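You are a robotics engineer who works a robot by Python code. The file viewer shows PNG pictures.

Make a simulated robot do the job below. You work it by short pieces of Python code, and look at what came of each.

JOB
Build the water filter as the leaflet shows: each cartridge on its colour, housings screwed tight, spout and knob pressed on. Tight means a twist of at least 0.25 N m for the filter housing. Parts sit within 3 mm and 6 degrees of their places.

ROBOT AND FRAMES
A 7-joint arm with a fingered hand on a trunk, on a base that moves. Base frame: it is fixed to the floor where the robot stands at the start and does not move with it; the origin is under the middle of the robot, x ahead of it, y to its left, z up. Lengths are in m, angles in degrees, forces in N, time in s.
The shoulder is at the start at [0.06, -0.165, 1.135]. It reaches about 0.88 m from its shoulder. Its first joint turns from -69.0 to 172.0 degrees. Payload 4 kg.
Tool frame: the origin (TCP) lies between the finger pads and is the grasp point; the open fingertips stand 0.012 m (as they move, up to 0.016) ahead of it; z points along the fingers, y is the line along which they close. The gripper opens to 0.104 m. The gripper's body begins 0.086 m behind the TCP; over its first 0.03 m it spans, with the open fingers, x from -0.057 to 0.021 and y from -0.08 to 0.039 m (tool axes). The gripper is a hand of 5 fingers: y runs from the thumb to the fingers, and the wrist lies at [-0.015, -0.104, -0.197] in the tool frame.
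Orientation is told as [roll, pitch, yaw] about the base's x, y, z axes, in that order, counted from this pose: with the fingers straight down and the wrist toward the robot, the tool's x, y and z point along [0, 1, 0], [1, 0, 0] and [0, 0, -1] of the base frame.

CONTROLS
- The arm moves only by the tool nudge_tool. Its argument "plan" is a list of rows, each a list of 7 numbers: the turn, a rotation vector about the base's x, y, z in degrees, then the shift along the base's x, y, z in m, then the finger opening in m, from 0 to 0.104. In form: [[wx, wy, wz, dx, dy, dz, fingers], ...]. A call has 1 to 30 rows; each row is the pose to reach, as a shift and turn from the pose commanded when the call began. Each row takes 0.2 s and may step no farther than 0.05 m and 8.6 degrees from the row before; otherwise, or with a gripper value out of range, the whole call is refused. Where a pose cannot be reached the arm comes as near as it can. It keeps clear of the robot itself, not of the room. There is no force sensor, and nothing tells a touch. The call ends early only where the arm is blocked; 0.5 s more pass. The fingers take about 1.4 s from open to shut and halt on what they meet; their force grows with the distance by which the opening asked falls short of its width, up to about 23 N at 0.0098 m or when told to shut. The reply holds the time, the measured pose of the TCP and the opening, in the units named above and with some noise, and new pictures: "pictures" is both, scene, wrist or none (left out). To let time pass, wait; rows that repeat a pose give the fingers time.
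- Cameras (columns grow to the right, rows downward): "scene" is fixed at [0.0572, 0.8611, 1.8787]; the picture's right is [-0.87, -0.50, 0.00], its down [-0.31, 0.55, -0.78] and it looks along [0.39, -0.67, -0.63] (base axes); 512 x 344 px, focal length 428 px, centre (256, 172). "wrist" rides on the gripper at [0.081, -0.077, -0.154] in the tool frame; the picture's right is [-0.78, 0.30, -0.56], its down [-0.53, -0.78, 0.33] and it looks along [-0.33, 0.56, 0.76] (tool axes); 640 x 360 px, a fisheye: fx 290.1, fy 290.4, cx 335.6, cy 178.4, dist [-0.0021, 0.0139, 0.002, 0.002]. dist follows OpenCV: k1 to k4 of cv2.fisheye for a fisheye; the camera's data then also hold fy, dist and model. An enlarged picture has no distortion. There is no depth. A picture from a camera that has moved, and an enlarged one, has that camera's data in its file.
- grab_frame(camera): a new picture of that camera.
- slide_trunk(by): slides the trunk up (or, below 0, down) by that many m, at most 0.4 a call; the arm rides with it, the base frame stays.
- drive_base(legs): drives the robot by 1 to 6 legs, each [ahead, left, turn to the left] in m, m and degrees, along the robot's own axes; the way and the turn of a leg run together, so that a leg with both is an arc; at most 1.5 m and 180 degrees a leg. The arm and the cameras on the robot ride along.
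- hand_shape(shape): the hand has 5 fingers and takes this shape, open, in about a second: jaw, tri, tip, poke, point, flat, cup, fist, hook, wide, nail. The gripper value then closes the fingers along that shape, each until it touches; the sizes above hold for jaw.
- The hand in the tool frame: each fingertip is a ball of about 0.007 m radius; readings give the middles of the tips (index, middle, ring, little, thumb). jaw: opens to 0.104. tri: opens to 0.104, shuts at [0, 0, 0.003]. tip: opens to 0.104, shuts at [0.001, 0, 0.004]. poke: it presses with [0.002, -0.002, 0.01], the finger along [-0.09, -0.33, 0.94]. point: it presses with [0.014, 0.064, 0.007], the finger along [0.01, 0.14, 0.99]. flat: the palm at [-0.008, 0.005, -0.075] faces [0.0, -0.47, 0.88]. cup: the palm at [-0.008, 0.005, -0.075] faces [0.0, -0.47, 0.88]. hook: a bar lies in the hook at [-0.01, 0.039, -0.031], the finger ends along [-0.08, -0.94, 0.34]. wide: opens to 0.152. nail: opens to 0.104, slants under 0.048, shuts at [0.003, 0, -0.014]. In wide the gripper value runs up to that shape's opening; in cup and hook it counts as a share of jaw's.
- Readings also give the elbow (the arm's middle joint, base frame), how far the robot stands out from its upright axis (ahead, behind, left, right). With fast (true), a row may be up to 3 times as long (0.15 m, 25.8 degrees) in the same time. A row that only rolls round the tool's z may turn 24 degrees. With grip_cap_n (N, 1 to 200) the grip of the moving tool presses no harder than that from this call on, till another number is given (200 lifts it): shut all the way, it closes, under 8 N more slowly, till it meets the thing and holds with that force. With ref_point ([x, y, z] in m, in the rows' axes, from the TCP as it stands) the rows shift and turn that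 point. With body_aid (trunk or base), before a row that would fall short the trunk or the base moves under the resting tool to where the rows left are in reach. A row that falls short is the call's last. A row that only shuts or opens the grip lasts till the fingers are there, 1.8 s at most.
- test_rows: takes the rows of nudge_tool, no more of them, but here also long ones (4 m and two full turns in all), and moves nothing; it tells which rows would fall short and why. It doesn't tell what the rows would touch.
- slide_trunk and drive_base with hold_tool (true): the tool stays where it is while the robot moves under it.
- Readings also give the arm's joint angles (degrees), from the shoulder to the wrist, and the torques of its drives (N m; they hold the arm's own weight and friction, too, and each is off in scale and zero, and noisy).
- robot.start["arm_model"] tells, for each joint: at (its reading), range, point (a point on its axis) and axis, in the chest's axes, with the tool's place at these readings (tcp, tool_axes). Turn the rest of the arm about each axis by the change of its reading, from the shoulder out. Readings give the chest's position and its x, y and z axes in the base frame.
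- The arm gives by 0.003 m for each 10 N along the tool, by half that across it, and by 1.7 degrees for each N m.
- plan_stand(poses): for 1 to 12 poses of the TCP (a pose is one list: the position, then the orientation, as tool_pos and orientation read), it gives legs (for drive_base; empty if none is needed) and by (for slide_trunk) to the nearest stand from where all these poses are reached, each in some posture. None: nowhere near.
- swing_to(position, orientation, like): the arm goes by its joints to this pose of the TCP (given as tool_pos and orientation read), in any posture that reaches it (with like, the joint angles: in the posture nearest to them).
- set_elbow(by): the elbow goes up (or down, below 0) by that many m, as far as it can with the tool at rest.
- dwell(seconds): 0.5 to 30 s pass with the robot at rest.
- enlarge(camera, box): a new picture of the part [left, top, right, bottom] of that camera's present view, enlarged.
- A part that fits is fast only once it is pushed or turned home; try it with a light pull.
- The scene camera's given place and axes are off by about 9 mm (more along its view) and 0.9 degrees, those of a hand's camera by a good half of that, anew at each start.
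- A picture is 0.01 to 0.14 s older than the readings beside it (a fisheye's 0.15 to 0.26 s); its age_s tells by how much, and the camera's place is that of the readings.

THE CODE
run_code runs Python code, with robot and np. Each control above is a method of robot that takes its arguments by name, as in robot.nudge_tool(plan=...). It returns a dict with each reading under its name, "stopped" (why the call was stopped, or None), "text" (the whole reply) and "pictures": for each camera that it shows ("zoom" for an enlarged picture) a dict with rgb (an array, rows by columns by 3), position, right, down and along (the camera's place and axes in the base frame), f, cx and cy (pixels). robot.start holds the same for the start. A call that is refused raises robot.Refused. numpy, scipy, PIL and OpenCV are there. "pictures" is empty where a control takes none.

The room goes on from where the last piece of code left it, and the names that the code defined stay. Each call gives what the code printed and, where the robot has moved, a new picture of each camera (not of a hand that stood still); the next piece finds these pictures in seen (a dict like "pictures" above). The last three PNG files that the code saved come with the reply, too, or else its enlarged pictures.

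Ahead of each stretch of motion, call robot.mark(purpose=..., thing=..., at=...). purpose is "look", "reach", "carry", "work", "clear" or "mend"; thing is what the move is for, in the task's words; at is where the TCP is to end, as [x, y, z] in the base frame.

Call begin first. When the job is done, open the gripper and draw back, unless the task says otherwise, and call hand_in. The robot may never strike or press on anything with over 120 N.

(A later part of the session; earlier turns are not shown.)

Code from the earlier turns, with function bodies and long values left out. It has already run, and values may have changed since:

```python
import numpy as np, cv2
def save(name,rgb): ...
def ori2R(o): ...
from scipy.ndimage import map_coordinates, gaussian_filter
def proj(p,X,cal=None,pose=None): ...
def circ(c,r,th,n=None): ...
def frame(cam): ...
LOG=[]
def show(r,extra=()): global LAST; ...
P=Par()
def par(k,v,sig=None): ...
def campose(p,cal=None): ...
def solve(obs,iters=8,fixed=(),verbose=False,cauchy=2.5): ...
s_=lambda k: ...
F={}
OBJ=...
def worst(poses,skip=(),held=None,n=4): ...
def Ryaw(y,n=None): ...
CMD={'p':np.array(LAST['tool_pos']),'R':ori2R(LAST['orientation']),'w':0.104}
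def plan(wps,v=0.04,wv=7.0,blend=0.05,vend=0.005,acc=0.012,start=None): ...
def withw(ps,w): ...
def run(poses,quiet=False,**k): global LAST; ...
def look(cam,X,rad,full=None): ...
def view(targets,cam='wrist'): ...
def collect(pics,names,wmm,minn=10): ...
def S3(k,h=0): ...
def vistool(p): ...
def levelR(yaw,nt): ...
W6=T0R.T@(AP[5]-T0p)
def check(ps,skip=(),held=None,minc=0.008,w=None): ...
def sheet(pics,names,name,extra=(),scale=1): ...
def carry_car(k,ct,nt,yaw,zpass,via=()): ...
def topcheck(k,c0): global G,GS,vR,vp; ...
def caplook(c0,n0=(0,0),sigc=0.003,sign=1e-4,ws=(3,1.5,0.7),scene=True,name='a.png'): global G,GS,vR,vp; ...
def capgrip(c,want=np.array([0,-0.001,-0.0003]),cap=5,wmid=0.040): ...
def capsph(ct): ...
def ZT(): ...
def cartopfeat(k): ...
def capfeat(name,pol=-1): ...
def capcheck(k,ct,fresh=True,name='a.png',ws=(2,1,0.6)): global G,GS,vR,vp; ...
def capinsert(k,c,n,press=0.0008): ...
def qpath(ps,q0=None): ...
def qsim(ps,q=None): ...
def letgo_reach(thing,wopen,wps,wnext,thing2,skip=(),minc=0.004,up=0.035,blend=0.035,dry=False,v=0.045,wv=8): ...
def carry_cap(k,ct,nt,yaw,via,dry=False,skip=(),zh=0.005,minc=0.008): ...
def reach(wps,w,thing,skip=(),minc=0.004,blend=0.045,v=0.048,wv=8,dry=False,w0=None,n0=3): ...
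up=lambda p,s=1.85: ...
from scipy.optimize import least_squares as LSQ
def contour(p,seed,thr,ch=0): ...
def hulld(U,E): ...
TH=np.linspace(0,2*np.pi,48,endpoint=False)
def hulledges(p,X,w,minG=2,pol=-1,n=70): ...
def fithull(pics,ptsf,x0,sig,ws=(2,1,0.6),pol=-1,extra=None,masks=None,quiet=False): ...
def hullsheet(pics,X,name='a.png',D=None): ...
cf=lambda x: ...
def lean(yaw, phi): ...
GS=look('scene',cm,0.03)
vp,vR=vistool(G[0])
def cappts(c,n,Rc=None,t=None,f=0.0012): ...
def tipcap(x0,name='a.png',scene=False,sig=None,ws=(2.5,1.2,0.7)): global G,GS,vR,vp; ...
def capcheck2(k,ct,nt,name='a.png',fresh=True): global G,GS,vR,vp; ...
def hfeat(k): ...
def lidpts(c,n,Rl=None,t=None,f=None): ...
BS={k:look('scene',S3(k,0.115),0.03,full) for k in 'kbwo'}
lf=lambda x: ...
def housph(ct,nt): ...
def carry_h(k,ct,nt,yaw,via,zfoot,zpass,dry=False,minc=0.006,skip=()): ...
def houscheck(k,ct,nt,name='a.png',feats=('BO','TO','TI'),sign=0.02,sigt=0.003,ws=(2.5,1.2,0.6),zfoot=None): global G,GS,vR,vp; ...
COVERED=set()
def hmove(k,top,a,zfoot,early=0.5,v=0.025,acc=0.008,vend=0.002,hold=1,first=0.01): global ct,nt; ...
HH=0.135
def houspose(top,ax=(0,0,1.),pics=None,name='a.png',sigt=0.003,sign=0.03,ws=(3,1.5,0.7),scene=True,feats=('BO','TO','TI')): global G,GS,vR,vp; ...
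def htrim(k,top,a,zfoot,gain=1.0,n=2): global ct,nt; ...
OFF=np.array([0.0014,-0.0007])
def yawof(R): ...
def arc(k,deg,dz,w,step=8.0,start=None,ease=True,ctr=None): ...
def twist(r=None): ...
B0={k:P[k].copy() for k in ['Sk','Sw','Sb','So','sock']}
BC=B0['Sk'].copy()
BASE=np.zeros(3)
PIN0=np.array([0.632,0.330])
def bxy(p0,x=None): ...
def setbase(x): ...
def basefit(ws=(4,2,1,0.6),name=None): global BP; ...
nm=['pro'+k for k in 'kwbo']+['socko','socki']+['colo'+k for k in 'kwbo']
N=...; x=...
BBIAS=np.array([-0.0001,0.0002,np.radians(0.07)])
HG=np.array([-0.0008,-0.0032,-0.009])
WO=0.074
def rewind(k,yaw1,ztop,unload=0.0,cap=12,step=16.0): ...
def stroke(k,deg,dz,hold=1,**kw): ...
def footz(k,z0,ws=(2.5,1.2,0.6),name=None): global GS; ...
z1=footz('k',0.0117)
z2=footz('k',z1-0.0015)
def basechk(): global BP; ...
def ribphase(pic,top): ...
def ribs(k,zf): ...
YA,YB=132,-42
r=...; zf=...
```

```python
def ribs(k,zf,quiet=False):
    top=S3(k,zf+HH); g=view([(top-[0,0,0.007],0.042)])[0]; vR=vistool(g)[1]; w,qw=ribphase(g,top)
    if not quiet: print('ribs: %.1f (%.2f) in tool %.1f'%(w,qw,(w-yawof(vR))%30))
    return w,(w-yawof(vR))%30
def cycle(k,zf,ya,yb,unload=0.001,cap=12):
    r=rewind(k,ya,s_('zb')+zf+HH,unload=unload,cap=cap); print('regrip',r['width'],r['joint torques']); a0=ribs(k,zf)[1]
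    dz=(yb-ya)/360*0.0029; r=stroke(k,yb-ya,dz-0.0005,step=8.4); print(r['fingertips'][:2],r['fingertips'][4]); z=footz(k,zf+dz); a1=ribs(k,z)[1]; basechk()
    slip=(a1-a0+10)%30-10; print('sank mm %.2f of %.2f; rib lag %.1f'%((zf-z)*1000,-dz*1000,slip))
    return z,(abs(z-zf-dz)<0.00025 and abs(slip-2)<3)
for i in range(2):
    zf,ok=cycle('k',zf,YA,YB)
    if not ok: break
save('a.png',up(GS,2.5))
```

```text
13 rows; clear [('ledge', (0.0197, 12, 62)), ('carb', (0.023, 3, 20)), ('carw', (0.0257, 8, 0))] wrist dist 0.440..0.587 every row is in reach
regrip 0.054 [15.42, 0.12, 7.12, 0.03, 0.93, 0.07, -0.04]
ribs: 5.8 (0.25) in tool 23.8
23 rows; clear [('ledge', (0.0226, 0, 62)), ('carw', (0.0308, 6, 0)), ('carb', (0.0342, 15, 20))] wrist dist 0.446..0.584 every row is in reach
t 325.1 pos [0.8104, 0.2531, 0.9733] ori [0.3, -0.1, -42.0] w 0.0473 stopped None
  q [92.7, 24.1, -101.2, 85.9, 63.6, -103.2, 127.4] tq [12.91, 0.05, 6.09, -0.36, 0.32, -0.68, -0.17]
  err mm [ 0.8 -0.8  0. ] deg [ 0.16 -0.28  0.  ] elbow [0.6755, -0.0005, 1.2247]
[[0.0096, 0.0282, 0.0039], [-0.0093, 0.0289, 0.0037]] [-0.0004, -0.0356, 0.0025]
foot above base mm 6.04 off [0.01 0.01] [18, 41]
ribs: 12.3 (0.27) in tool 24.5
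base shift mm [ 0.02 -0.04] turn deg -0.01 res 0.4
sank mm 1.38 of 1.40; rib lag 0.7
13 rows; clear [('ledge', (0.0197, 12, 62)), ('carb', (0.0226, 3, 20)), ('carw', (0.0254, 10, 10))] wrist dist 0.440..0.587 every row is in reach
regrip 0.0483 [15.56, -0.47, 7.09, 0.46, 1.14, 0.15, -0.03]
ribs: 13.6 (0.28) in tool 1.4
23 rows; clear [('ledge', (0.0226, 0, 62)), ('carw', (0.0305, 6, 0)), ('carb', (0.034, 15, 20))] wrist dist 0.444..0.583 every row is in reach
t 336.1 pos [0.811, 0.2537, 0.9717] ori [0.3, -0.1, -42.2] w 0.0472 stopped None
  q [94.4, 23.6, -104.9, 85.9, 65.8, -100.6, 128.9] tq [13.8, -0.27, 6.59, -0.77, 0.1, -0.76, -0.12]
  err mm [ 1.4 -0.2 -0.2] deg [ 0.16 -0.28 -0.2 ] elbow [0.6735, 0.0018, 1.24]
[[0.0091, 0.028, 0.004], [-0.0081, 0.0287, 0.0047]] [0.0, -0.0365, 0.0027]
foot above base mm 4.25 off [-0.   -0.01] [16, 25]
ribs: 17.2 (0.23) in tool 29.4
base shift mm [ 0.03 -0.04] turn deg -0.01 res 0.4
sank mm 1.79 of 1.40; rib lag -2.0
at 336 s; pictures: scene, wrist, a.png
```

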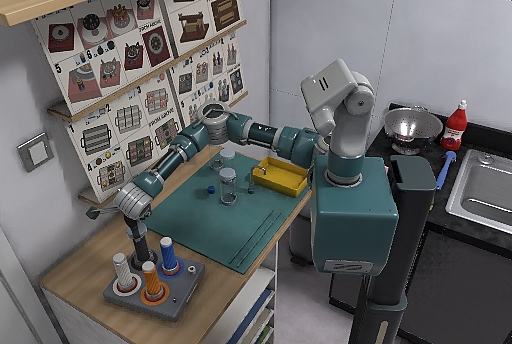

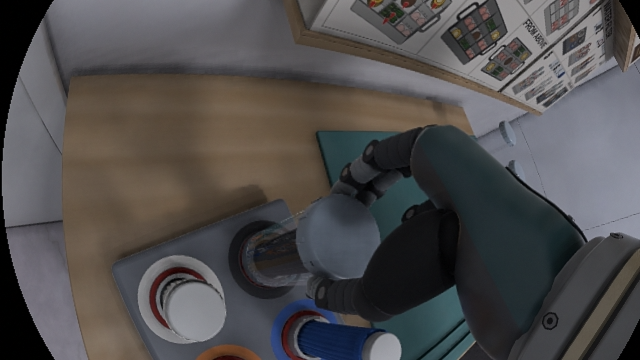

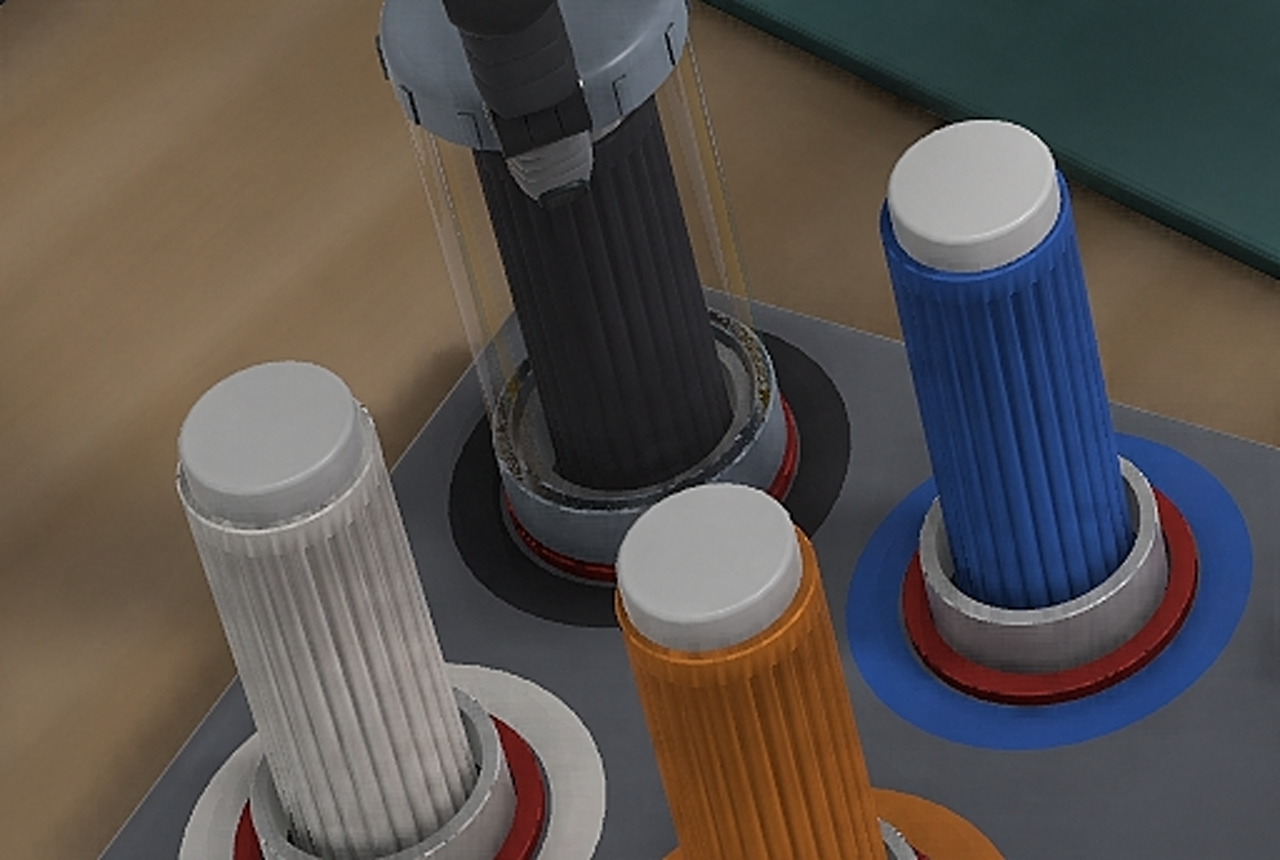

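```python
def footz(k,z0,ws=(1.5,0.8,0.5),name=None):
    global GS
    GS=look('scene',S3(k,z0+0.008),0.03); par('hf',S3(k,z0),[0.0002,0.0002,0.003]); par('hfn',[0,0],0.003); nm=hfeat('hf'); F['hfBO'][1]['pol']=0
    p=look('scene',S3(k,z0+HH-0.007),0.03)
    y,D=fithull([p],lf,np.r_[S3(k,z0+HH),0,0],[0.0002,0.0002,0.003,0.002,0.002],ws=ws,pol=0,quiet=True)
    for w in ws:
        N=collect([GS],['hfBO'],w,6); solve(N,fixed=[q for q in P if q not in('hf','hfn')],cauchy=2.0)
    if name: sheet([GS],nm,name)
    z=P['hf'][2]-s_('zb'); print('foot above base mm %.2f (by the lid %.2f)'%(z*1000,(y[2]-HH-s_('zb'))*1000)); return z
zf=footz('k',0.0046)
r=rewind('k',110,s_('zb')+0.0046+HH,unload=0.0005); print('regrip',r['width'],r['joint torques'],r['fingertips']); ribs('k',zf)
RP=[view([(S3('k',zf+HH-0.007),0.042)])[0]]
def step(k,deg,zf,dz=None,**kw):
    r=stroke(k,deg,deg/360*0.003 if dz is None else dz,**kw); print('  tips',r['fingertips'][:2],r['fingertips'][4]); z=footz(k,zf); ribs(k,z)
    RP.append(view([(S3(k,z+HH-0.007),0.042)])[0]); return z
zf=step('k',-60,0.0041,step=8.4)
print(twist()[0].round(2))
save('a.png',np.hstack([p['rgb'] for p in RP[-3:]]))
```

```text
foot above base mm 4.39 (by the lid 5.30)
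12 rows; clear [('carb', (0.0224, 3, 20)), ('carw', (0.0253, 9, 0)), ('ledge', (0.045, 11, 62))] wrist dist 0.441..0.550 every row is in reach
regrip 0.0536 [14.26, 0.14, 7.46, -0.38, 0.59, 0.28, -0.02] [[0.0077, 0.0303, 0.005], [-0.0079, 0.0321, 0.0038], [-0.0254, -0.0073, -0.0544], [-0.0362, -0.0083, -0.0614], [0.0006, -0.0396, 0.0029]]
ribs: 17.2 (0.24) in tool 27.1
9 rows; clear [('carw', (0.0302, 3, 0)), ('carb', (0.0433, 8, 20)), ('ledge', (0.0497, 0, 62))] wrist dist 0.458..0.545 every row is in reach
t 343.7 pos [0.8106, 0.258, 0.9708] ori [0.3, -0.1, 50.0] w 0.0485 stopped None
  q [102.6, 44.8, -114.6, 99.3, 72.5, -41.5, 40.2] tq [13.56, -0.64, 7.5, -2.45, -0.79, 0.08, -0.09]
  err mm [ 2.4 -0.4 -1.1] deg [0.27 0.17 0.  ] elbow [0.6598, -0.1243, 1.2614]
  tips [[0.0085, 0.0276, 0.0042], [-0.0076, 0.0291, 0.0035]] [0.0012, -0.0362, 0.0031]
foot above base mm 3.96 (by the lid 4.57)
ribs: 15.7 (0.21) in tool 25.9
[[ 0.42 -0.91  0.  ]
 [ 0.2   0.09 -0.98]
 [ 0.92 -0.35  0.15]
 [-0.04  0.31  0.95]
 [ 0.22  0.93 -0.29]
 [ 0.92 -0.1   0.39]
 [ 0.39  0.46 -0.8 ]]
at 344 s; pictures: scene, wrist, a.png
```

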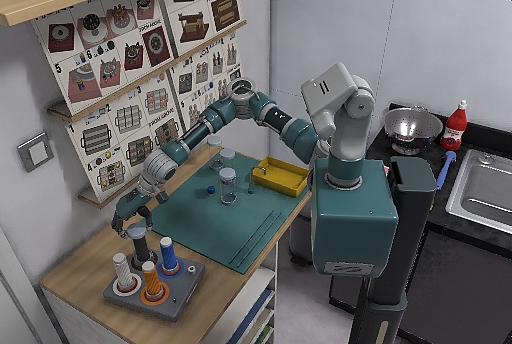

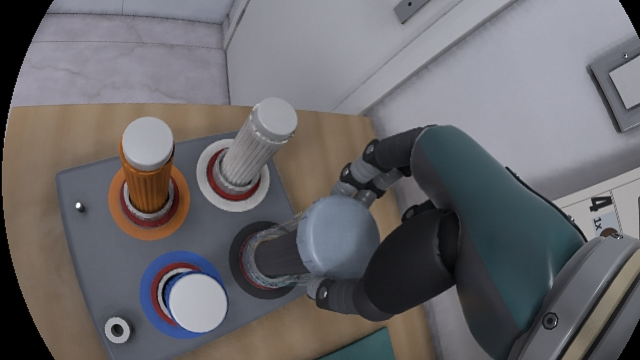

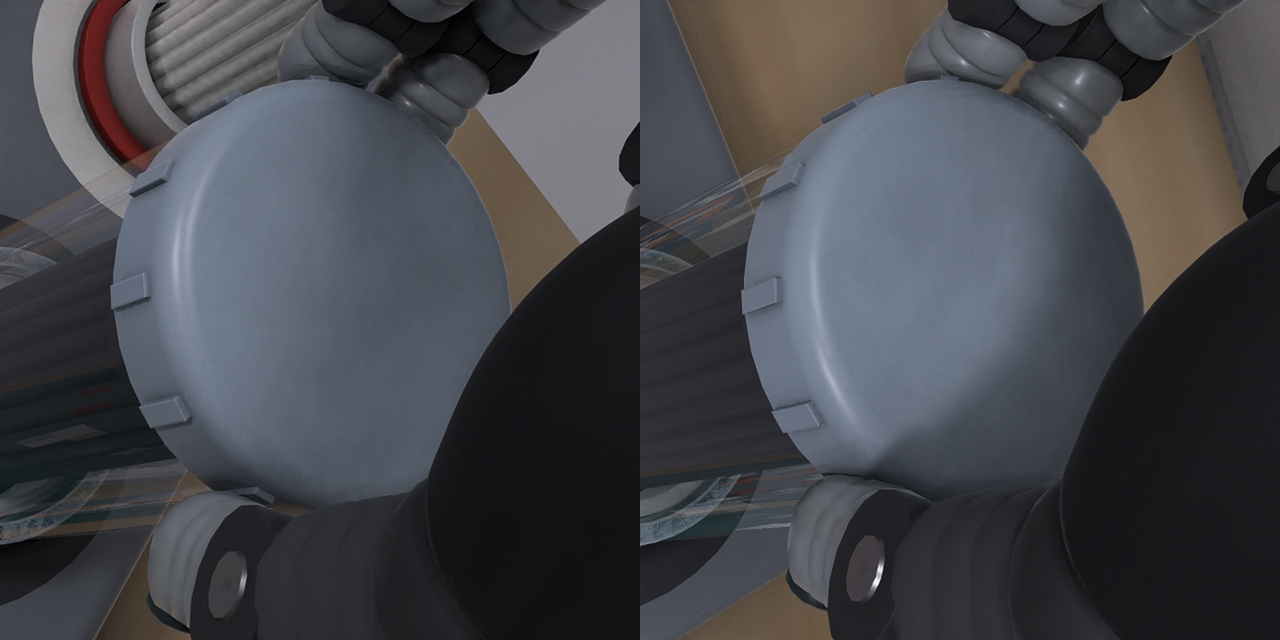

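```python
zf=step('k',-35,0.0037,step=8.4)
save('a.png',np.hstack([p['rgb'] for p in RP[-3:]]))
```

```text
6 rows; clear [('carb', (0.0338, 5, 20)), ('carw', (0.043, 0, 0)), ('caro', (0.0876, 5, 20))] wrist dist 0.446..0.457 every row is in reach
t 345.2 pos [0.8106, 0.2574, 0.9717] ori [0.4, -0.2, 15.1] w 0.0484 stopped None
  q [101.2, 38.8, -112.8, 102.5, 56.1, -64.6, 85.6] tq [13.16, -0.48, 7.25, -2.08, -0.75, -0.35, -0.13]
  err mm [1.  0.4 0.1] deg [ 0.44 -0.09  0.1 ] elbow [0.6666, -0.0897, 1.2629]
  tips [[0.0085, 0.0276, 0.0042], [-0.009, 0.0289, 0.0045]] [0.0012, -0.0362, 0.0031]
foot above base mm 3.63 (by the lid 4.32)
ribs: 13.8 (0.27) in tool 28.5
at 345 s; pictures: scene, wrist, a.png
```

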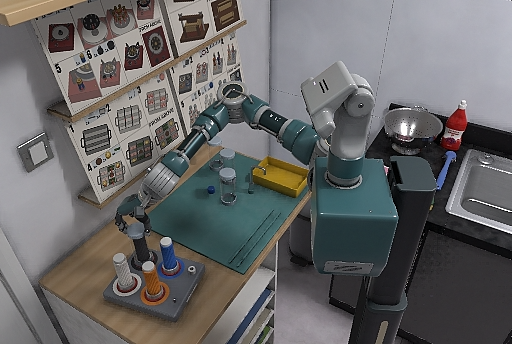

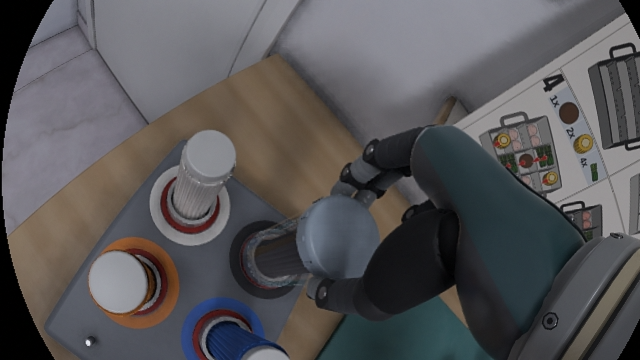

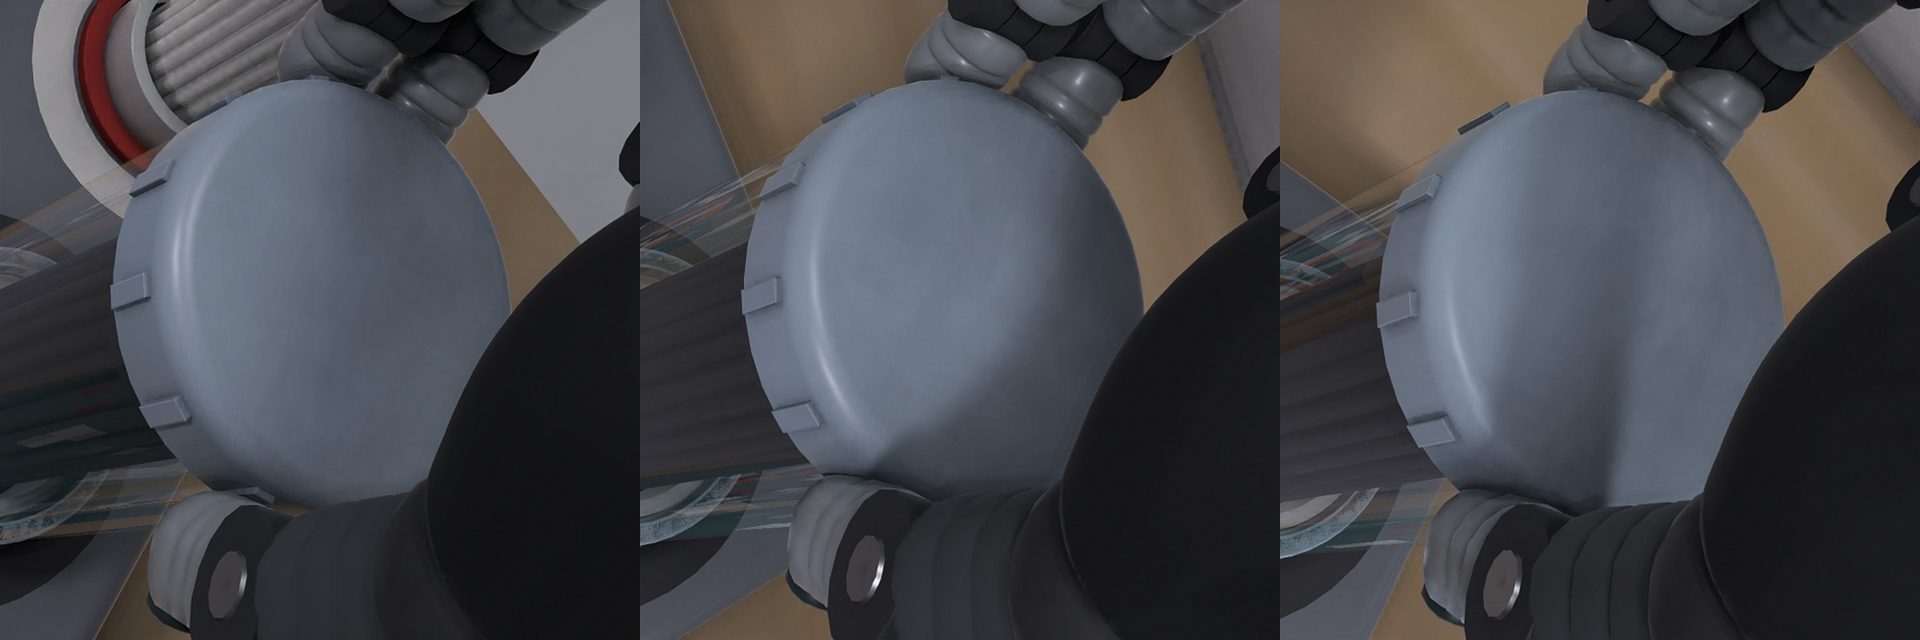

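```python
def wristM(r):
    A,Pj=twist(r); return np.linalg.solve(A[4:7],np.array(r['joint torques'])[4:7]),A
# gravity of the hand: fit on free poses
rows_=[];y_=[]
for l in LOG:
    if 'chest axes' in l and l['time_s']<270 and l['width']>0.04:
        A,Pj=twist(l); R=ori2R(l['orientation'])
        for j in range(3):
            rows_.append(np.r_[[A[4+j]@np.cross(R[:,i],[0,0,9.81]) for i in range(3)],np.eye(3)[j]]); y_.append(l['joint torques'][4+j])
rows_=np.array(rows_);y_=np.array(y_); GW=np.linalg.lstsq(np.vstack([rows_,1e-2*np.eye(6)]),np.r_[y_,np.zeros(6)],rcond=None)[0]
print(GW,len(y_)//3,(y_-rows_@GW).reshape(-1,3).std(0))
def twistT(r=None):
    r=r or LAST; A,Pj=twist(r); R=ori2R(r['orientation'])
    g=np.array([A[4+j]@np.cross(R@GW[:3],[0,0,9.81])+GW[3+j] for j in range(3)]); d=np.array(r['joint torques'])[4:7]-g
    M=np.linalg.solve(A[4:7],d); rr=R@(np.array([0,-0.003,0.003])-W6); rr/=np.linalg.norm(rr)
    return M@rr/rr[2]*-1,d[2]/A[6,2]*-1
for l in LOG[-14:]: print(l['time_s'],l['orientation'][2],np.round(twistT(l),2))
zf=step('k',-35,0.0034,step=8.4); print('TWIST',np.round(twistT(),2))
save('a.png',np.hstack([p['rgb'] for p in RP[-3:]]))
```

```text
[ 0.0139  0.0817  0.1054 -0.0654 -0.1406 -0.1232] 64 [0.1286 0.1093 0.0297]
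303.7 -42.0 [ 0.16 -0.05]
308.0 132.2 [0.08 0.06]
309.7 132.1 [ 0.07 -0.03]
314.6 -41.8 [ 0.12 -0.1 ]
318.9 132.2 [0.12 0.08]
320.2 132.1 [0.02 0.  ]
325.1 -42.0 [ 0.07 -0.17]
329.4 132.3 [0.09 0.05]
331.0 132.1 [0.03 0.02]
336.1 -42.2 [ 0.1 -0.1]
340.2 110.2 [0.09 0.08]
341.5 110.1 [0.05 0.03]
343.7 50.0 [ 0.1  -0.07]
345.2 15.1 [-0.02 -0.11]
6 rows; clear [('carb', (0.0337, 0, 20)), ('carw', (0.0571, 5, 20)), ('caro', (0.0751, 5, 20))] wrist dist 0.446..0.476 every row is in reach
t 347.2 pos [0.8099, 0.2529, 0.9713] ori [0.2, -0.3, -19.1] w 0.0464 stopped None
  q [101.0, 28.6, -112.3, 95.3, 62.7, -86.2, 114.3] tq [14.06, -2.24, 7.64, -3.0, -0.88, -0.05, 0.29]
  err mm [-0.1 -2.2  0. ] deg [ 0.09 -0.35  0.9 ] elbow [0.6733, -0.0297, 1.2615]
  tips [[0.0085, 0.0276, 0.0042], [-0.0087, 0.0275, 0.0045]] [-0.0026, -0.0375, 0.0029]
foot above base mm 3.61 (by the lid 3.94)
ribs: 27.2 (0.36) in tool 16.3
TWIST [0.3  0.41]
at 347 s; pictures: scene, wrist, a.png
```

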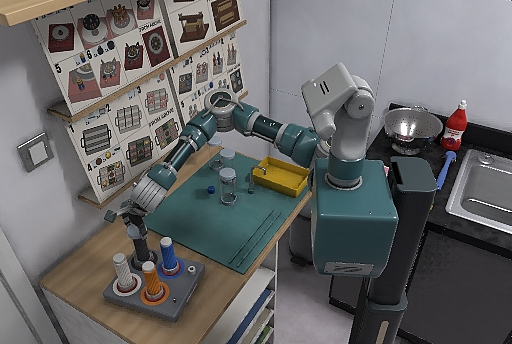

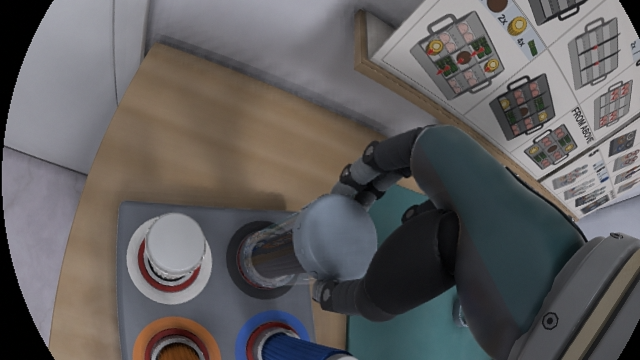

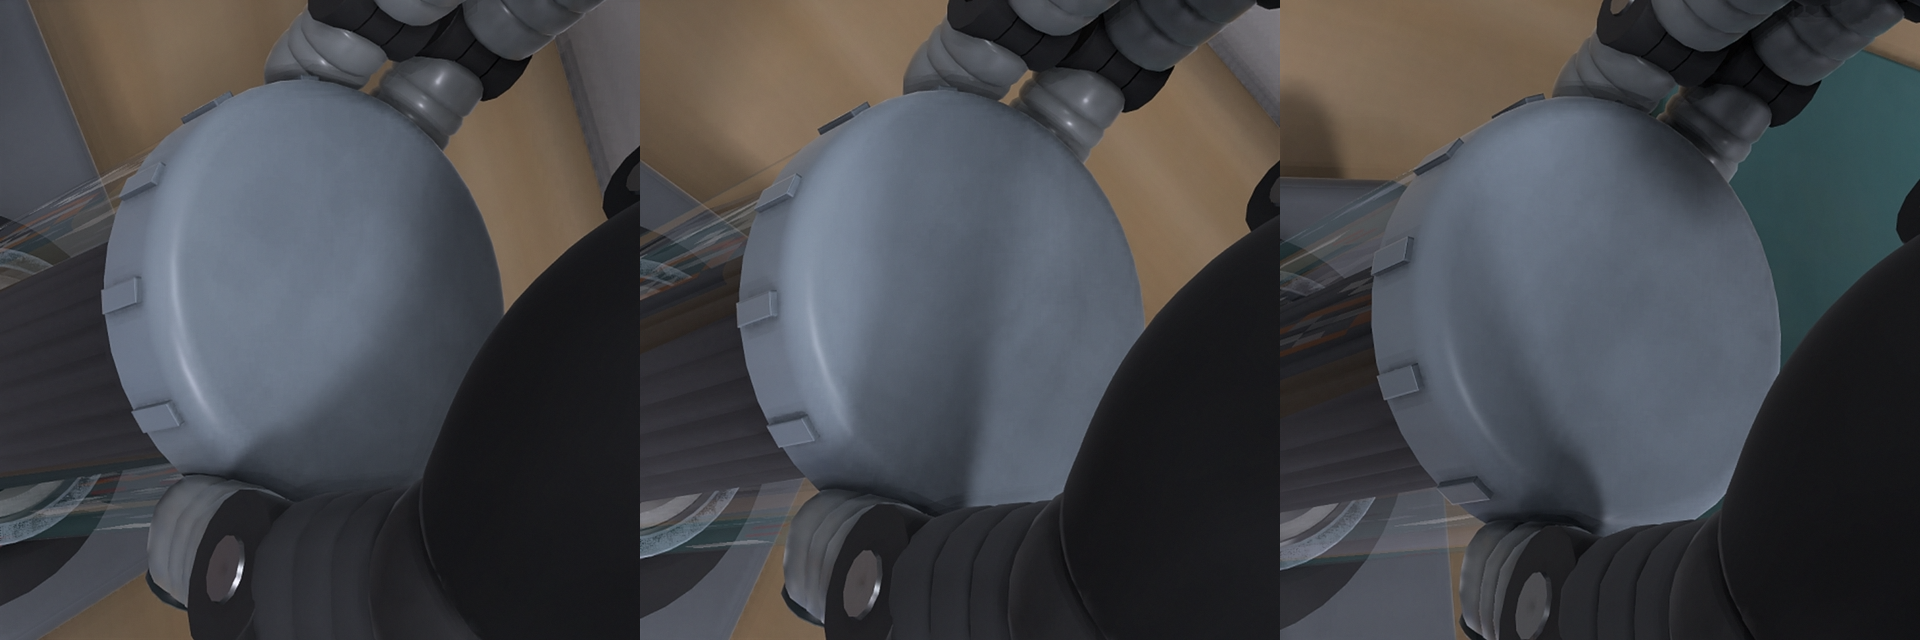

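```python
basechk()
r=run([(CMD['p'],CMD['R'],0.0)]+arc('k',-12,-0.0003,0.0,step=4.0),grip_cap_n=19); print(r['fingertips']); print('TWIST',np.round(twistT(),2))
zf=footz('k',0.0035); ribs('k',zf); RP.append(view([(S3('k',zf+HH-0.007),0.042)])[0]); basechk()
save('a.png',np.hstack([p['rgb'] for p in RP[-3:]]))
```

```text
base shift mm [ 0.02 -0.05] turn deg -0.02 res 0.42
t 348.9 pos [0.8094, 0.2531, 0.9708] ori [-0.1, -0.5, -30.4] w 0.0438 stopped None
  q [99.6, 25.4, -110.8, 90.7, 66.1, -92.6, 121.8] tq [13.76, -2.08, 7.82, -3.31, -0.62, 0.16, 0.7]
  err mm [-0.5 -1.3 -0.2] deg [-0.34 -0.38  1.6 ] elbow [0.6731, -0.0117, 1.2536]
[[0.0085, 0.0276, 0.0042], [-0.0077, 0.0288, 0.0039], [-0.0256, -0.0038, -0.0664], [-0.0374, -0.0054, -0.071], [-0.0063, -0.0359, 0.0035]]
TWIST [0.78 0.93]
foot above base mm 3.57 (by the lid 4.23)
ribs: 21.8 (0.36) in tool 22.3
base shift mm [ 0.02 -0.05] turn deg -0.02 res 0.41
at 349 s; pictures: scene, wrist, a.png
```

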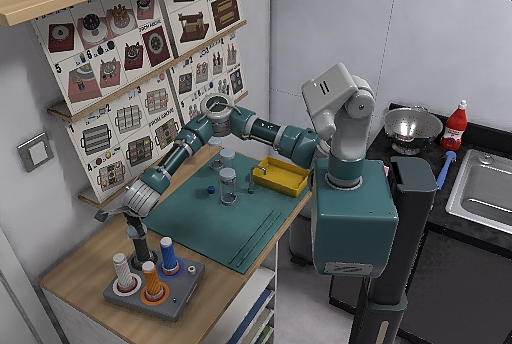

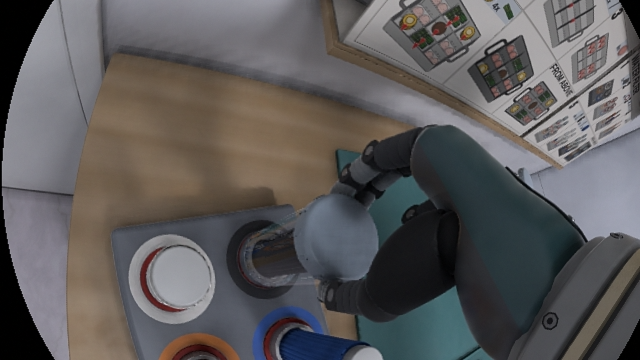

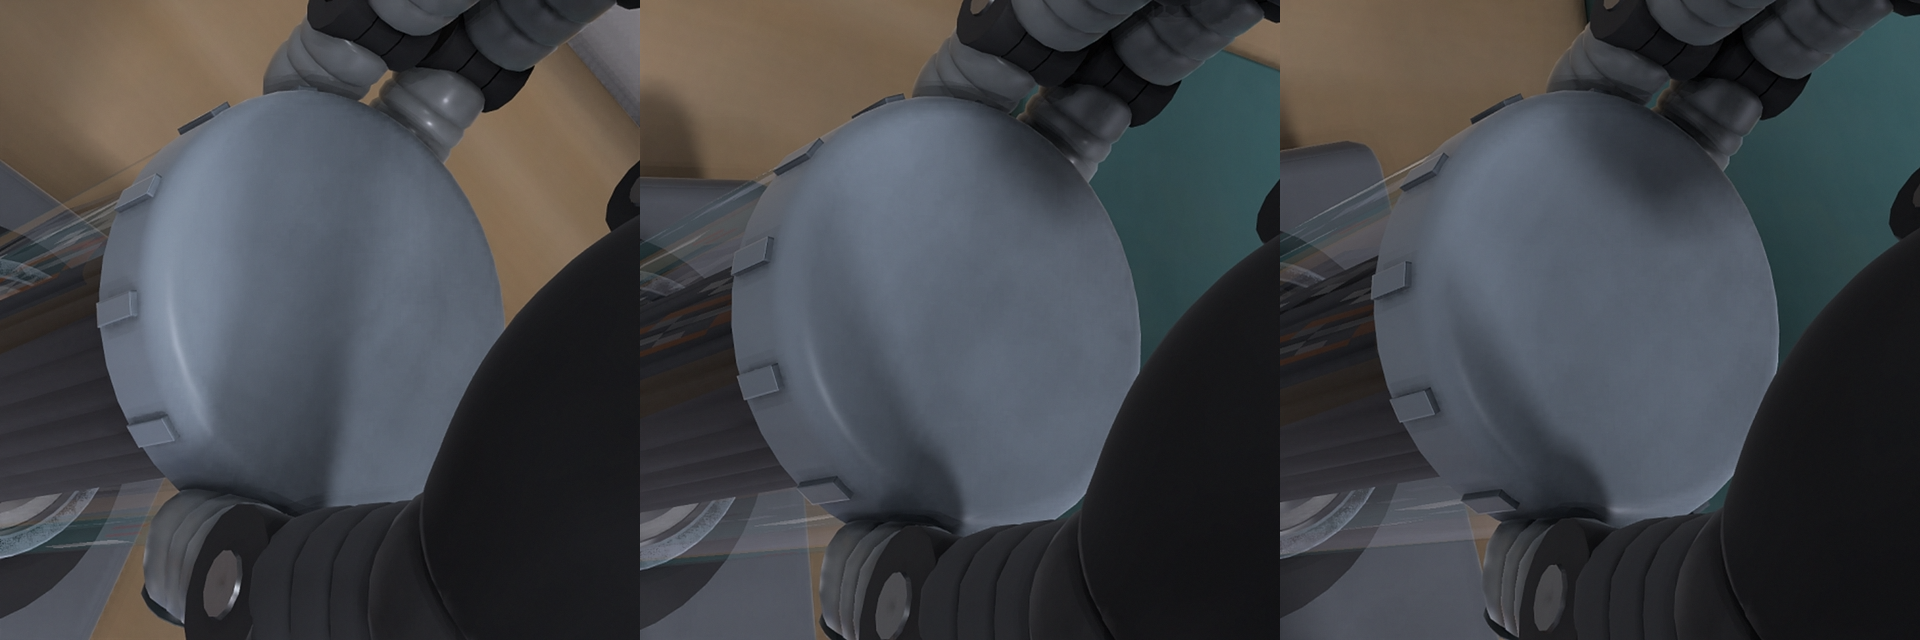

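```python
ZTOP=s_('zb')+0.0036+HH
OBJ['Hk']=[*P['Sk'],0.0295,ZTOP]
for o in('cark','colk'): OBJ.pop(o,None)
def next_housing(h,yaw,thing='filter housing',skip=(),via=(),wopen=0.076,dry=False):
    p0=CMD['p'].copy(); Rg=Ryaw(yaw); pg=np.r_[P[h][:2],s_('zm')+HH+0.0003]-Rg@HG-np.r_[OFF,0.0]
    wps=[(np.r_[p0[:2],1.025],CMD['R'])]+list(via)+[(np.r_[pg[:2],1.0],Rg),(pg,Rg)]
    return letgo_reach(thing,WO,wps,wopen,'filter housing',skip=skip,blend=0.03,dry=dry,v=0.046,wv=8.2)
r=next_housing('h1',60,skip=['Hk'])
top,a=houspose(np.r_[P['h1'][:2],s_('zm')+HH],sign=0.003)
```

```text
[  87.   26. -109.   90.   56.  -96.  -45.    0.] [105. 105. -97. 125. 113. -47. 122.   0.]
18 rows; clear [('h1', (0.0014, 17, 21)), ('spout', (0.0333, 17, 20)), ('carb', (0.0446, 0, 20))] wrist dist 0.342..0.494 every row is in reach
Traceback (most recent call last):
  File "code160", line 8, in <module>
    r=next_housing('h1',60,skip=['Hk'])
  File "code160", line 7, in next_housing
    return letgo_reach(thing,WO,wps,wopen,'filter housing',skip=skip,blend=0.03,dry=dry,v=0.046,wv=8.2)
  File "code108", line 9, in letgo_reach
    check(ps,skip=skip,minc=minc)
    ~~~~~^^^^^^^^^^^^^^^^^^^^^^^^
  File "code44", line 7, in check
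    assert wc[0][1][0]>minc,'too close'; assert txt.startswith('every row is in reach'),'reach'
           ^^^^^^^^^^^^^^^^
AssertionError: too close
at 349 s; pictures: scene, wrist
```

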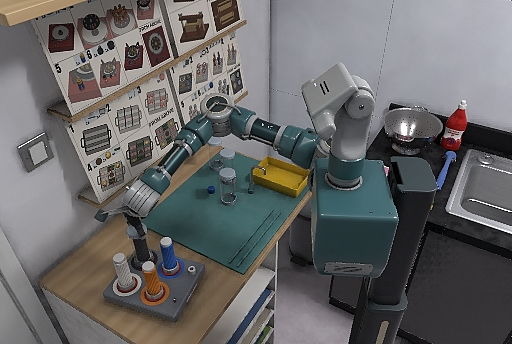

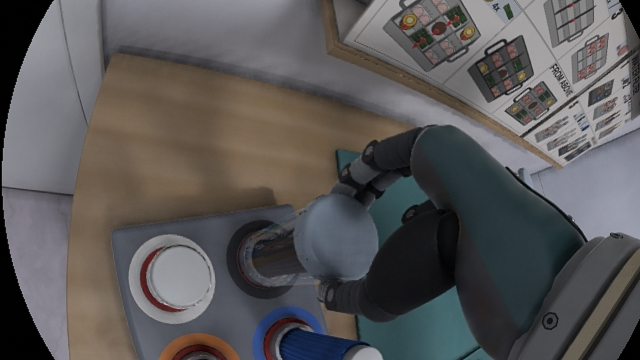

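```python
def next_housing(h,yaw,thing='filter housing',skip=(),via=(),wopen=0.086,dry=False):
    p0=CMD['p'].copy(); Rg=Ryaw(yaw); pg=np.r_[P[h][:2],s_('zm')+HH+0.0003]-Rg@HG-np.r_[OFF,0.0]
    wps=[(np.r_[p0[:2],1.025]+CMD['R']@[0,-0.003,0],CMD['R'])]+list(via)+[(np.r_[pg[:2],1.0],Rg),(pg,Rg)]
    return letgo_reach(thing,0.078,wps,wopen,'filter housing',skip=skip,blend=0.028,dry=dry,v=0.046,wv=8.2)
r=next_housing('h1',60,skip=['Hk'])
top,a=houspose(np.r_[P['h1'][:2],s_('zm')+HH],sign=0.003)
```

```text
[  87.   26. -109.   90.   56.  -96.  -45.    0.] [105. 105. -97. 125. 113. -47. 122.   0.]
18 rows; clear [('h1', (0.0057, 17, 21)), ('spout', (0.0283, 17, 20)), ('carb', (0.0437, 0, 20))] wrist dist 0.341..0.494 every row is in reach
t 355.4 pos [0.7442, -0.1283, 0.9392] ori [0.2, -0.1, 60.3] w 0.0861 stopped None
  q [115.2, 106.6, -122.0, 107.4, 104.2, -54.6, -40.7] tq [2.95, -10.8, 7.88, 1.1, 0.7, 0.48, -0.03]
  err mm [ 0.4 -1.7  0.4] deg [0.19 0.12 0.3 ] elbow [0.4153, -0.3548, 1.1683]
[('wO', 30, 0.04), ('wO', 28, 0.04), ('wI', 60, 0.02), ('sO', 18, np.float64(0.35)), ('sO', 20, np.float64(0.43)), ('sI', 36, np.float64(0.47))] {'hf': ([0.7457, -0.1313, 0.8121], [0.1, 0.1, 0.2]), 'hfn': ([0.0015, -0.0001], [3.0, 3.2])}
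top [ 0.7462 -0.1312  0.9472] tilt deg [0.25 0.06] sd [0.1 0.1 0.1 1.1 1.1] | top in tool [-2.8 -3.6 -8. ] axis [ 0.0013  0.0061 -1.    ] true-cmd [ 1.8 -0.1  0.4]
at 355 s; pictures: scene, wrist, a.png
```

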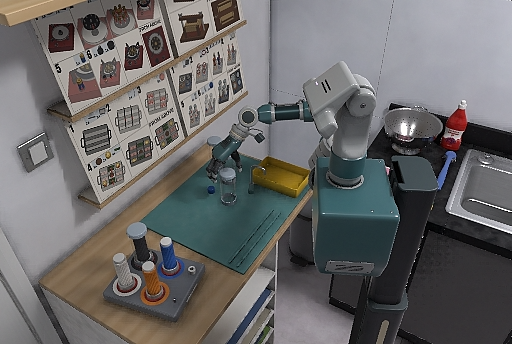

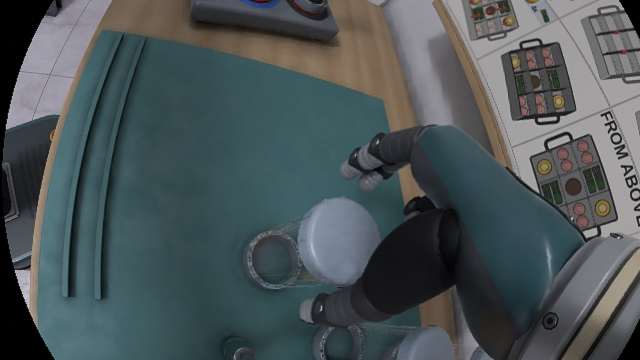

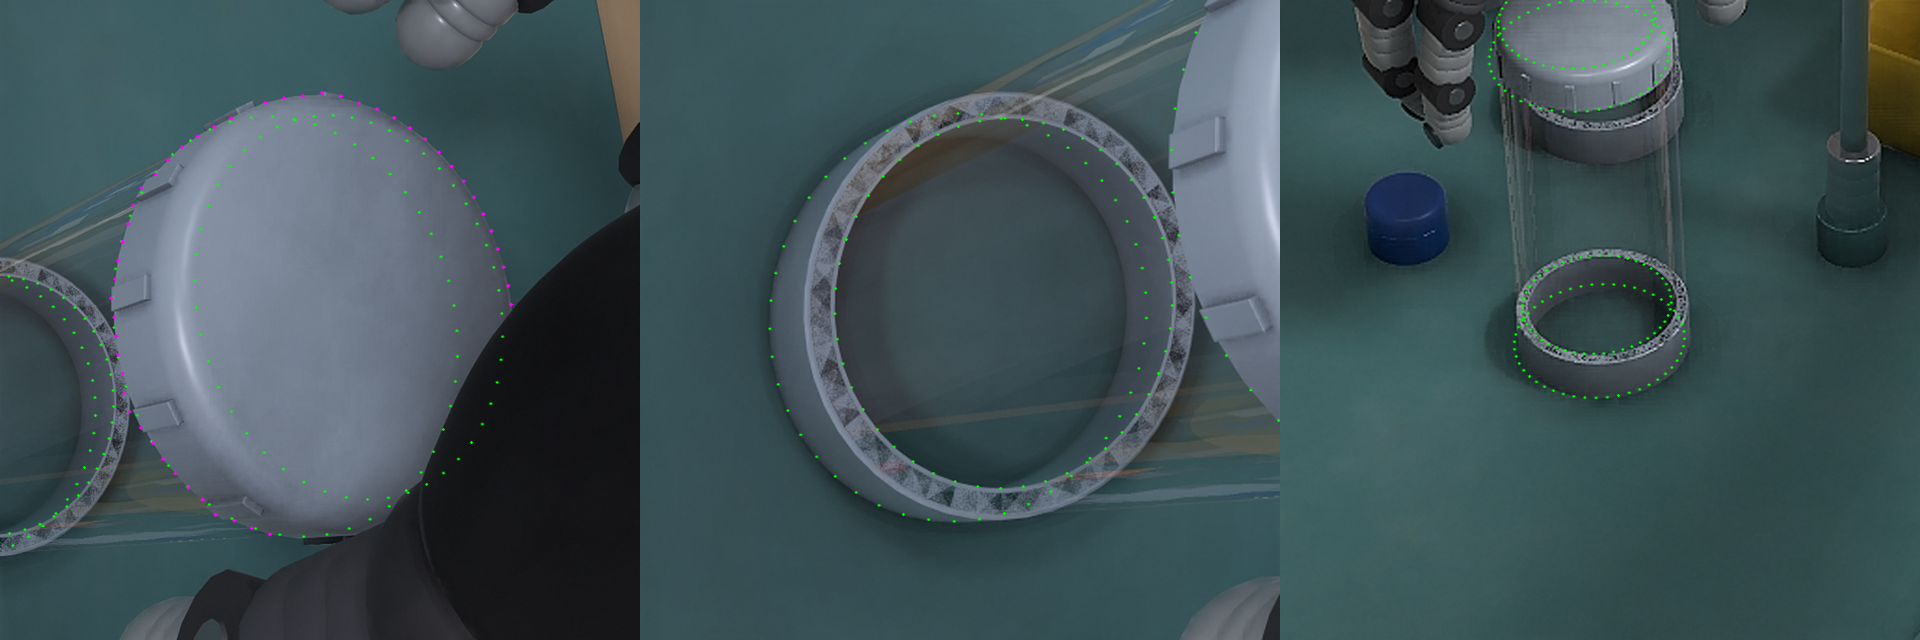

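```python
VS5=view([([0.696,-0.213,0.84],0.035),([0.809,-0.232,0.82],0.04)])
def hgrip(top,want=np.array([-0.0005,-0.003,-0.009])):
    d=top-(vp+vR@want); p1=CMD['p']+d; print('trim mm',d*1000)
    run([(p1,CMD['R'],0.074),(p1,CMD['R'],0.067)],quiet=True,grip_cap_n=12)
    r=run([(p1,CMD['R'],0.0)]*2,grip_cap_n=12); print(r['fingertips']); return r
r=hgrip(top)
top,a=houspose(top,sign=0.02)
ct=vR.T@(top-vp); nt=vR.T@a
p0=CMD['p'].copy(); hold=OBJ.pop('h1')
def carry_h(k,ct,nt,yaw,via,zpass=1.125,zfoot=None,dry=False,minc=0.008,skip=()):
    Rp=levelR(yaw,nt); zfoot=zfoot or s_('zb')+0.0175+0.004; ph=np.r_[P['S'+k],zfoot+HH]-Rp@ct-np.r_[OFF,0.0003]
    pa=ph.copy(); pa[2]+=0.9625+0.012-zfoot
    ps=withw(plan(list(via)+[(np.r_[ph[:2],zpass],Rp),(pa,Rp)],blend=0.03,v=0.044,wv=8,acc=0.009,vend=0.006),0.0)
    ps2=withw(plan([(ph,Rp)],start=(pa,Rp),v=0.026,acc=0.007,vend=0.002),0.0)
    Q=qsim(ps+ps2); print(Q.min(0).round(),Q.max(0).round())
    held=np.array([[*(ct-nt*t),0.029] for t in np.linspace(0.03,HH-0.03,6)]+[[*(ct-nt*(HH-0.004)+0.025*np.array([np.cos(t),np.sin(t),0])),0.004] for t in TH[::3]])
    print('descent',worst(withw([(a_,b_) for a_,b_,_ in ps2],0.056),held=held,skip=['car'+k,'col'+k],n=2))
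    check(ps,held=held,skip=list(skip),w=0.056,minc=minc); check(ps+ps2,w=0.056,skip=['car'+k])
    if dry: return
    robot.mark(purpose='carry',thing='filter housing',at=list(map(float,np.r_[ph[:2],0.98])))
    return run(ps+ps2+[ps2[-1]])
via=[(p0+[0,0,0.045],CMD['R']),(np.array([0.745,0.10,1.125]),Ryaw(100))]
carry_h('w',ct,nt,143,via,dry=True,minc=0.0)
```

```text
trim mm [ 1.6754 -1.6513 -0.9762]
t 358.4 pos [0.7473, -0.1288, 0.9375] ori [0.2, 0.0, 60.1] w 0.0481 stopped None
  q [115.2, 106.3, -122.2, 106.8, 104.5, -54.4, -41.1] tq [2.86, -11.15, 7.83, 1.6, 0.69, 0.52, -0.06]
  err mm [ 1.8 -0.6 -0.4] deg [0.1  0.17 0.1 ] elbow [0.4146, -0.3542, 1.1682]
[[0.0082, 0.03, 0.0045], [-0.0093, 0.0307, 0.0042], [-0.0257, -0.0064, -0.061], [-0.036, -0.0084, -0.0678], [0.0008, -0.0353, 0.0028]]
[('wO', 29, 0.03), ('wO', 29, 0.2), ('wI', 60, 0.11), ('sO', 24, np.float64(0.74)), ('sO', 30, np.float64(0.74)), ('sI', 53, np.float64(0.65))] {'hf': ([0.7427, -0.1314, 0.8124], [0.1, 0.1, 0.2]), 'hfn': ([0.0056, 0.0038], [3.2, 3.4])}
top [ 0.7444 -0.1293  0.9473] tilt deg [0.72 0.9 ] sd [0.1 0.2 0.1 1.  1.4] | top in tool [  0.4  -1.5 -10.3] axis [ 0.0007  0.0221 -0.9998] true-cmd [-0.1 -0.  -0.8]
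[  82.   12. -119.   36.  106. -102.  -91.    0.] [112. 106. -73. 109. 126. -55. -40.   0.]
descent [('ledge', (0.0255, 8, 62)), ('Hk', (0.038, 8, 20))]
19 rows; clear [('carw', (0.0123, 18, 85)), ('Hk', (0.0192, 13, 85)), ('ledge', (0.0254, 16, 62))] wrist dist 0.415..0.644 every row is in reach
28 rows; clear [('ledge', (0.0254, 16, 62)), ('Hk', (0.038, 27, 20)), ('spout', (0.0427, 0, 20))] wrist dist 0.415..0.644 every row is in reach
at 358 s; pictures: scene, wrist, a.png
```

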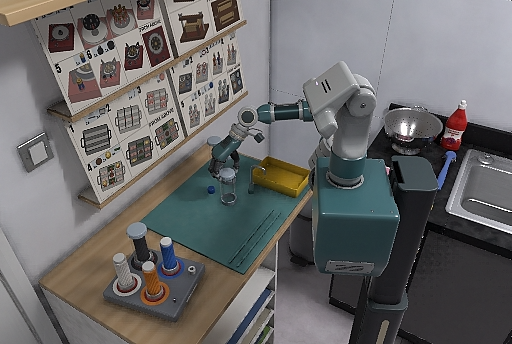

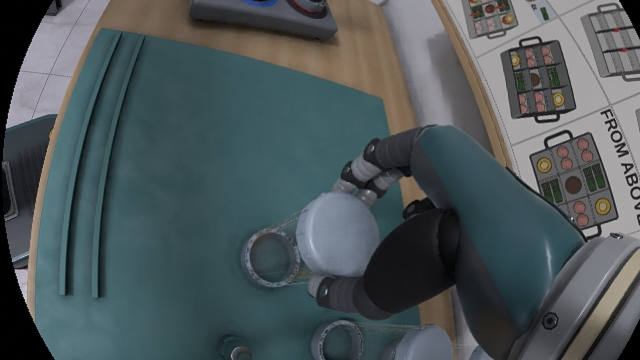

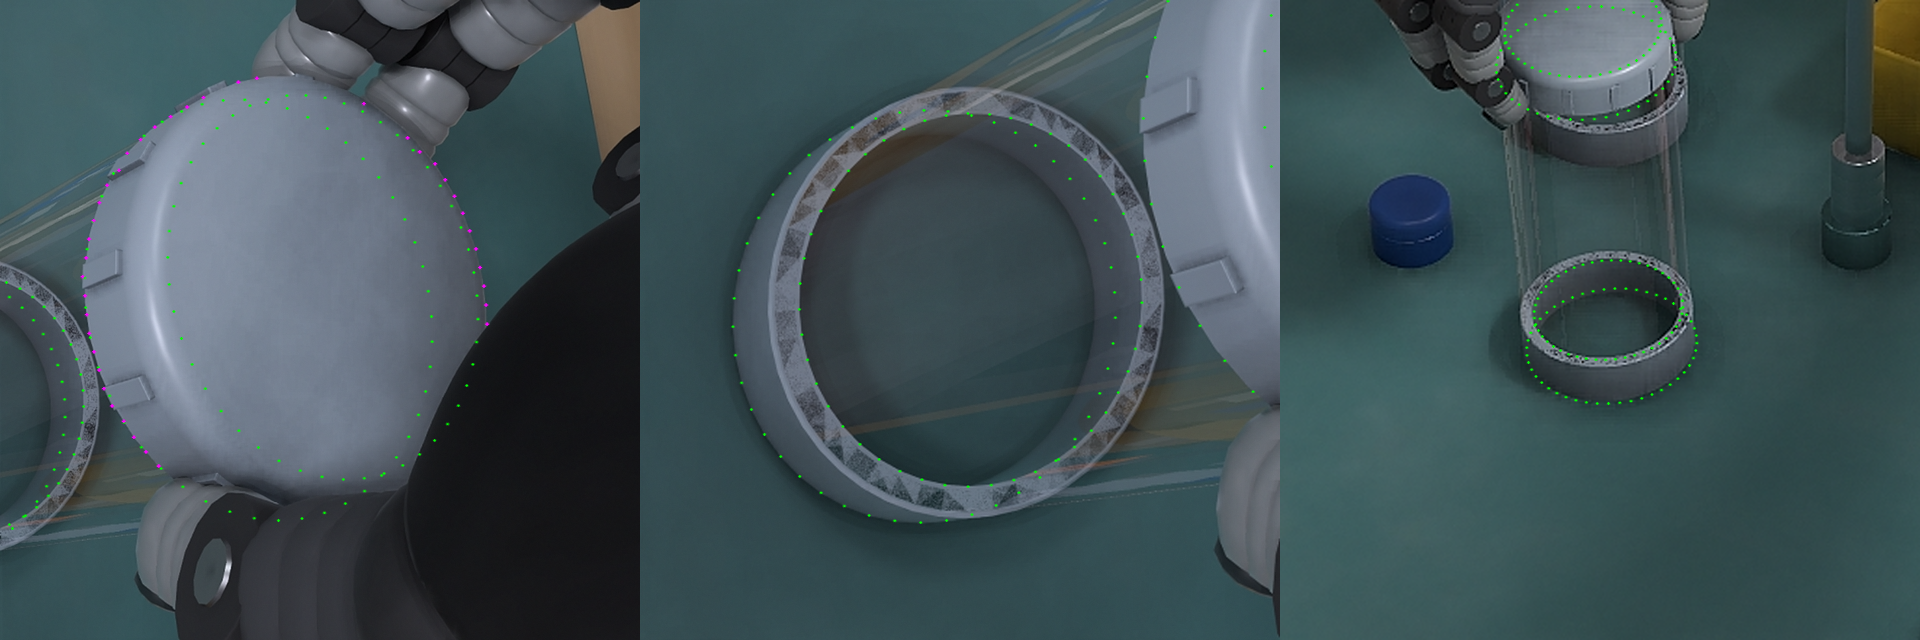

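```python
ct=ct+[0,0,0.0008]
r=carry_h('w',ct,nt,143,via); print(r['fingertips'])
top,a=houscheck('w',ct,nt)
```

```text
[  82.   12. -119.   36.  106. -102.  -90.    0.] [112. 106. -73. 109. 126. -55. -40.   0.]
descent [('ledge', (0.0255, 8, 62)), ('Hk', (0.0381, 8, 20))]
19 rows; clear [('carw', (0.0123, 18, 85)), ('Hk', (0.0184, 13, 85)), ('ledge', (0.0254, 16, 62))] wrist dist 0.415..0.644 every row is in reach
28 rows; clear [('ledge', (0.0254, 16, 62)), ('Hk', (0.0381, 27, 20)), ('spout', (0.0427, 0, 20))] wrist dist 0.415..0.644 every row is in reach
t 365.0 pos [0.7902, 0.3508, 0.9875] ori [-0.1, -1.5, 142.9] w 0.0476 stopped None
  q [90.7, 13.5, -100.1, 40.1, 136.5, -86.5, -95.3] tq [17.54, -0.08, 6.07, -0.98, 1.18, 0.09, 0.0]
  err mm [ 1.  -0.3 -1.3] deg [ 0.25  0.1  -0.1 ] elbow [0.6672, 0.0628, 1.2164]
[[0.0082, 0.03, 0.0045], [-0.0093, 0.0307, 0.0042], [-0.0249, -0.005, -0.0659], [-0.0366, -0.005, -0.0705], [0.0008, -0.0353, 0.0028]]
{'v131': (11, 0.046)}
v131 [ 0.0009 -0.0007  0.0001 -0.002  -0.0006  0.0009] [0.0005 0.0005 0.0002 0.0018 0.0017 0.0006]
[('wO', 28, 0.07), ('wO', 15, 0.3), ('wI', 42, 0.06), ('sO', 28, np.float64(0.25)), ('sO', 15, np.float64(0.29)), ('sI', 40, np.float64(0.26))] {'hf': ([0.7918, 0.3505, 0.8624], [0.1, 0.1, 0.2]), 'hfn': ([0.0005, -0.0022], [3.4, 3.2])}
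top [0.792  0.35   0.9975] tilt deg [ 0.09 -0.24] sd [0.2 0.2 0.1 1.6 1.3] | top in tool [-0.2 -1.1 -9.1] axis [ 0.0012  0.0209 -0.9998] true-cmd [ 1.7 -0.4 -0.4]
FOOT offset mm [0.1  1.45] TOP offset [0.32 0.89] foot above base mm 20.39
at 365 s; pictures: scene, wrist, a.png
```

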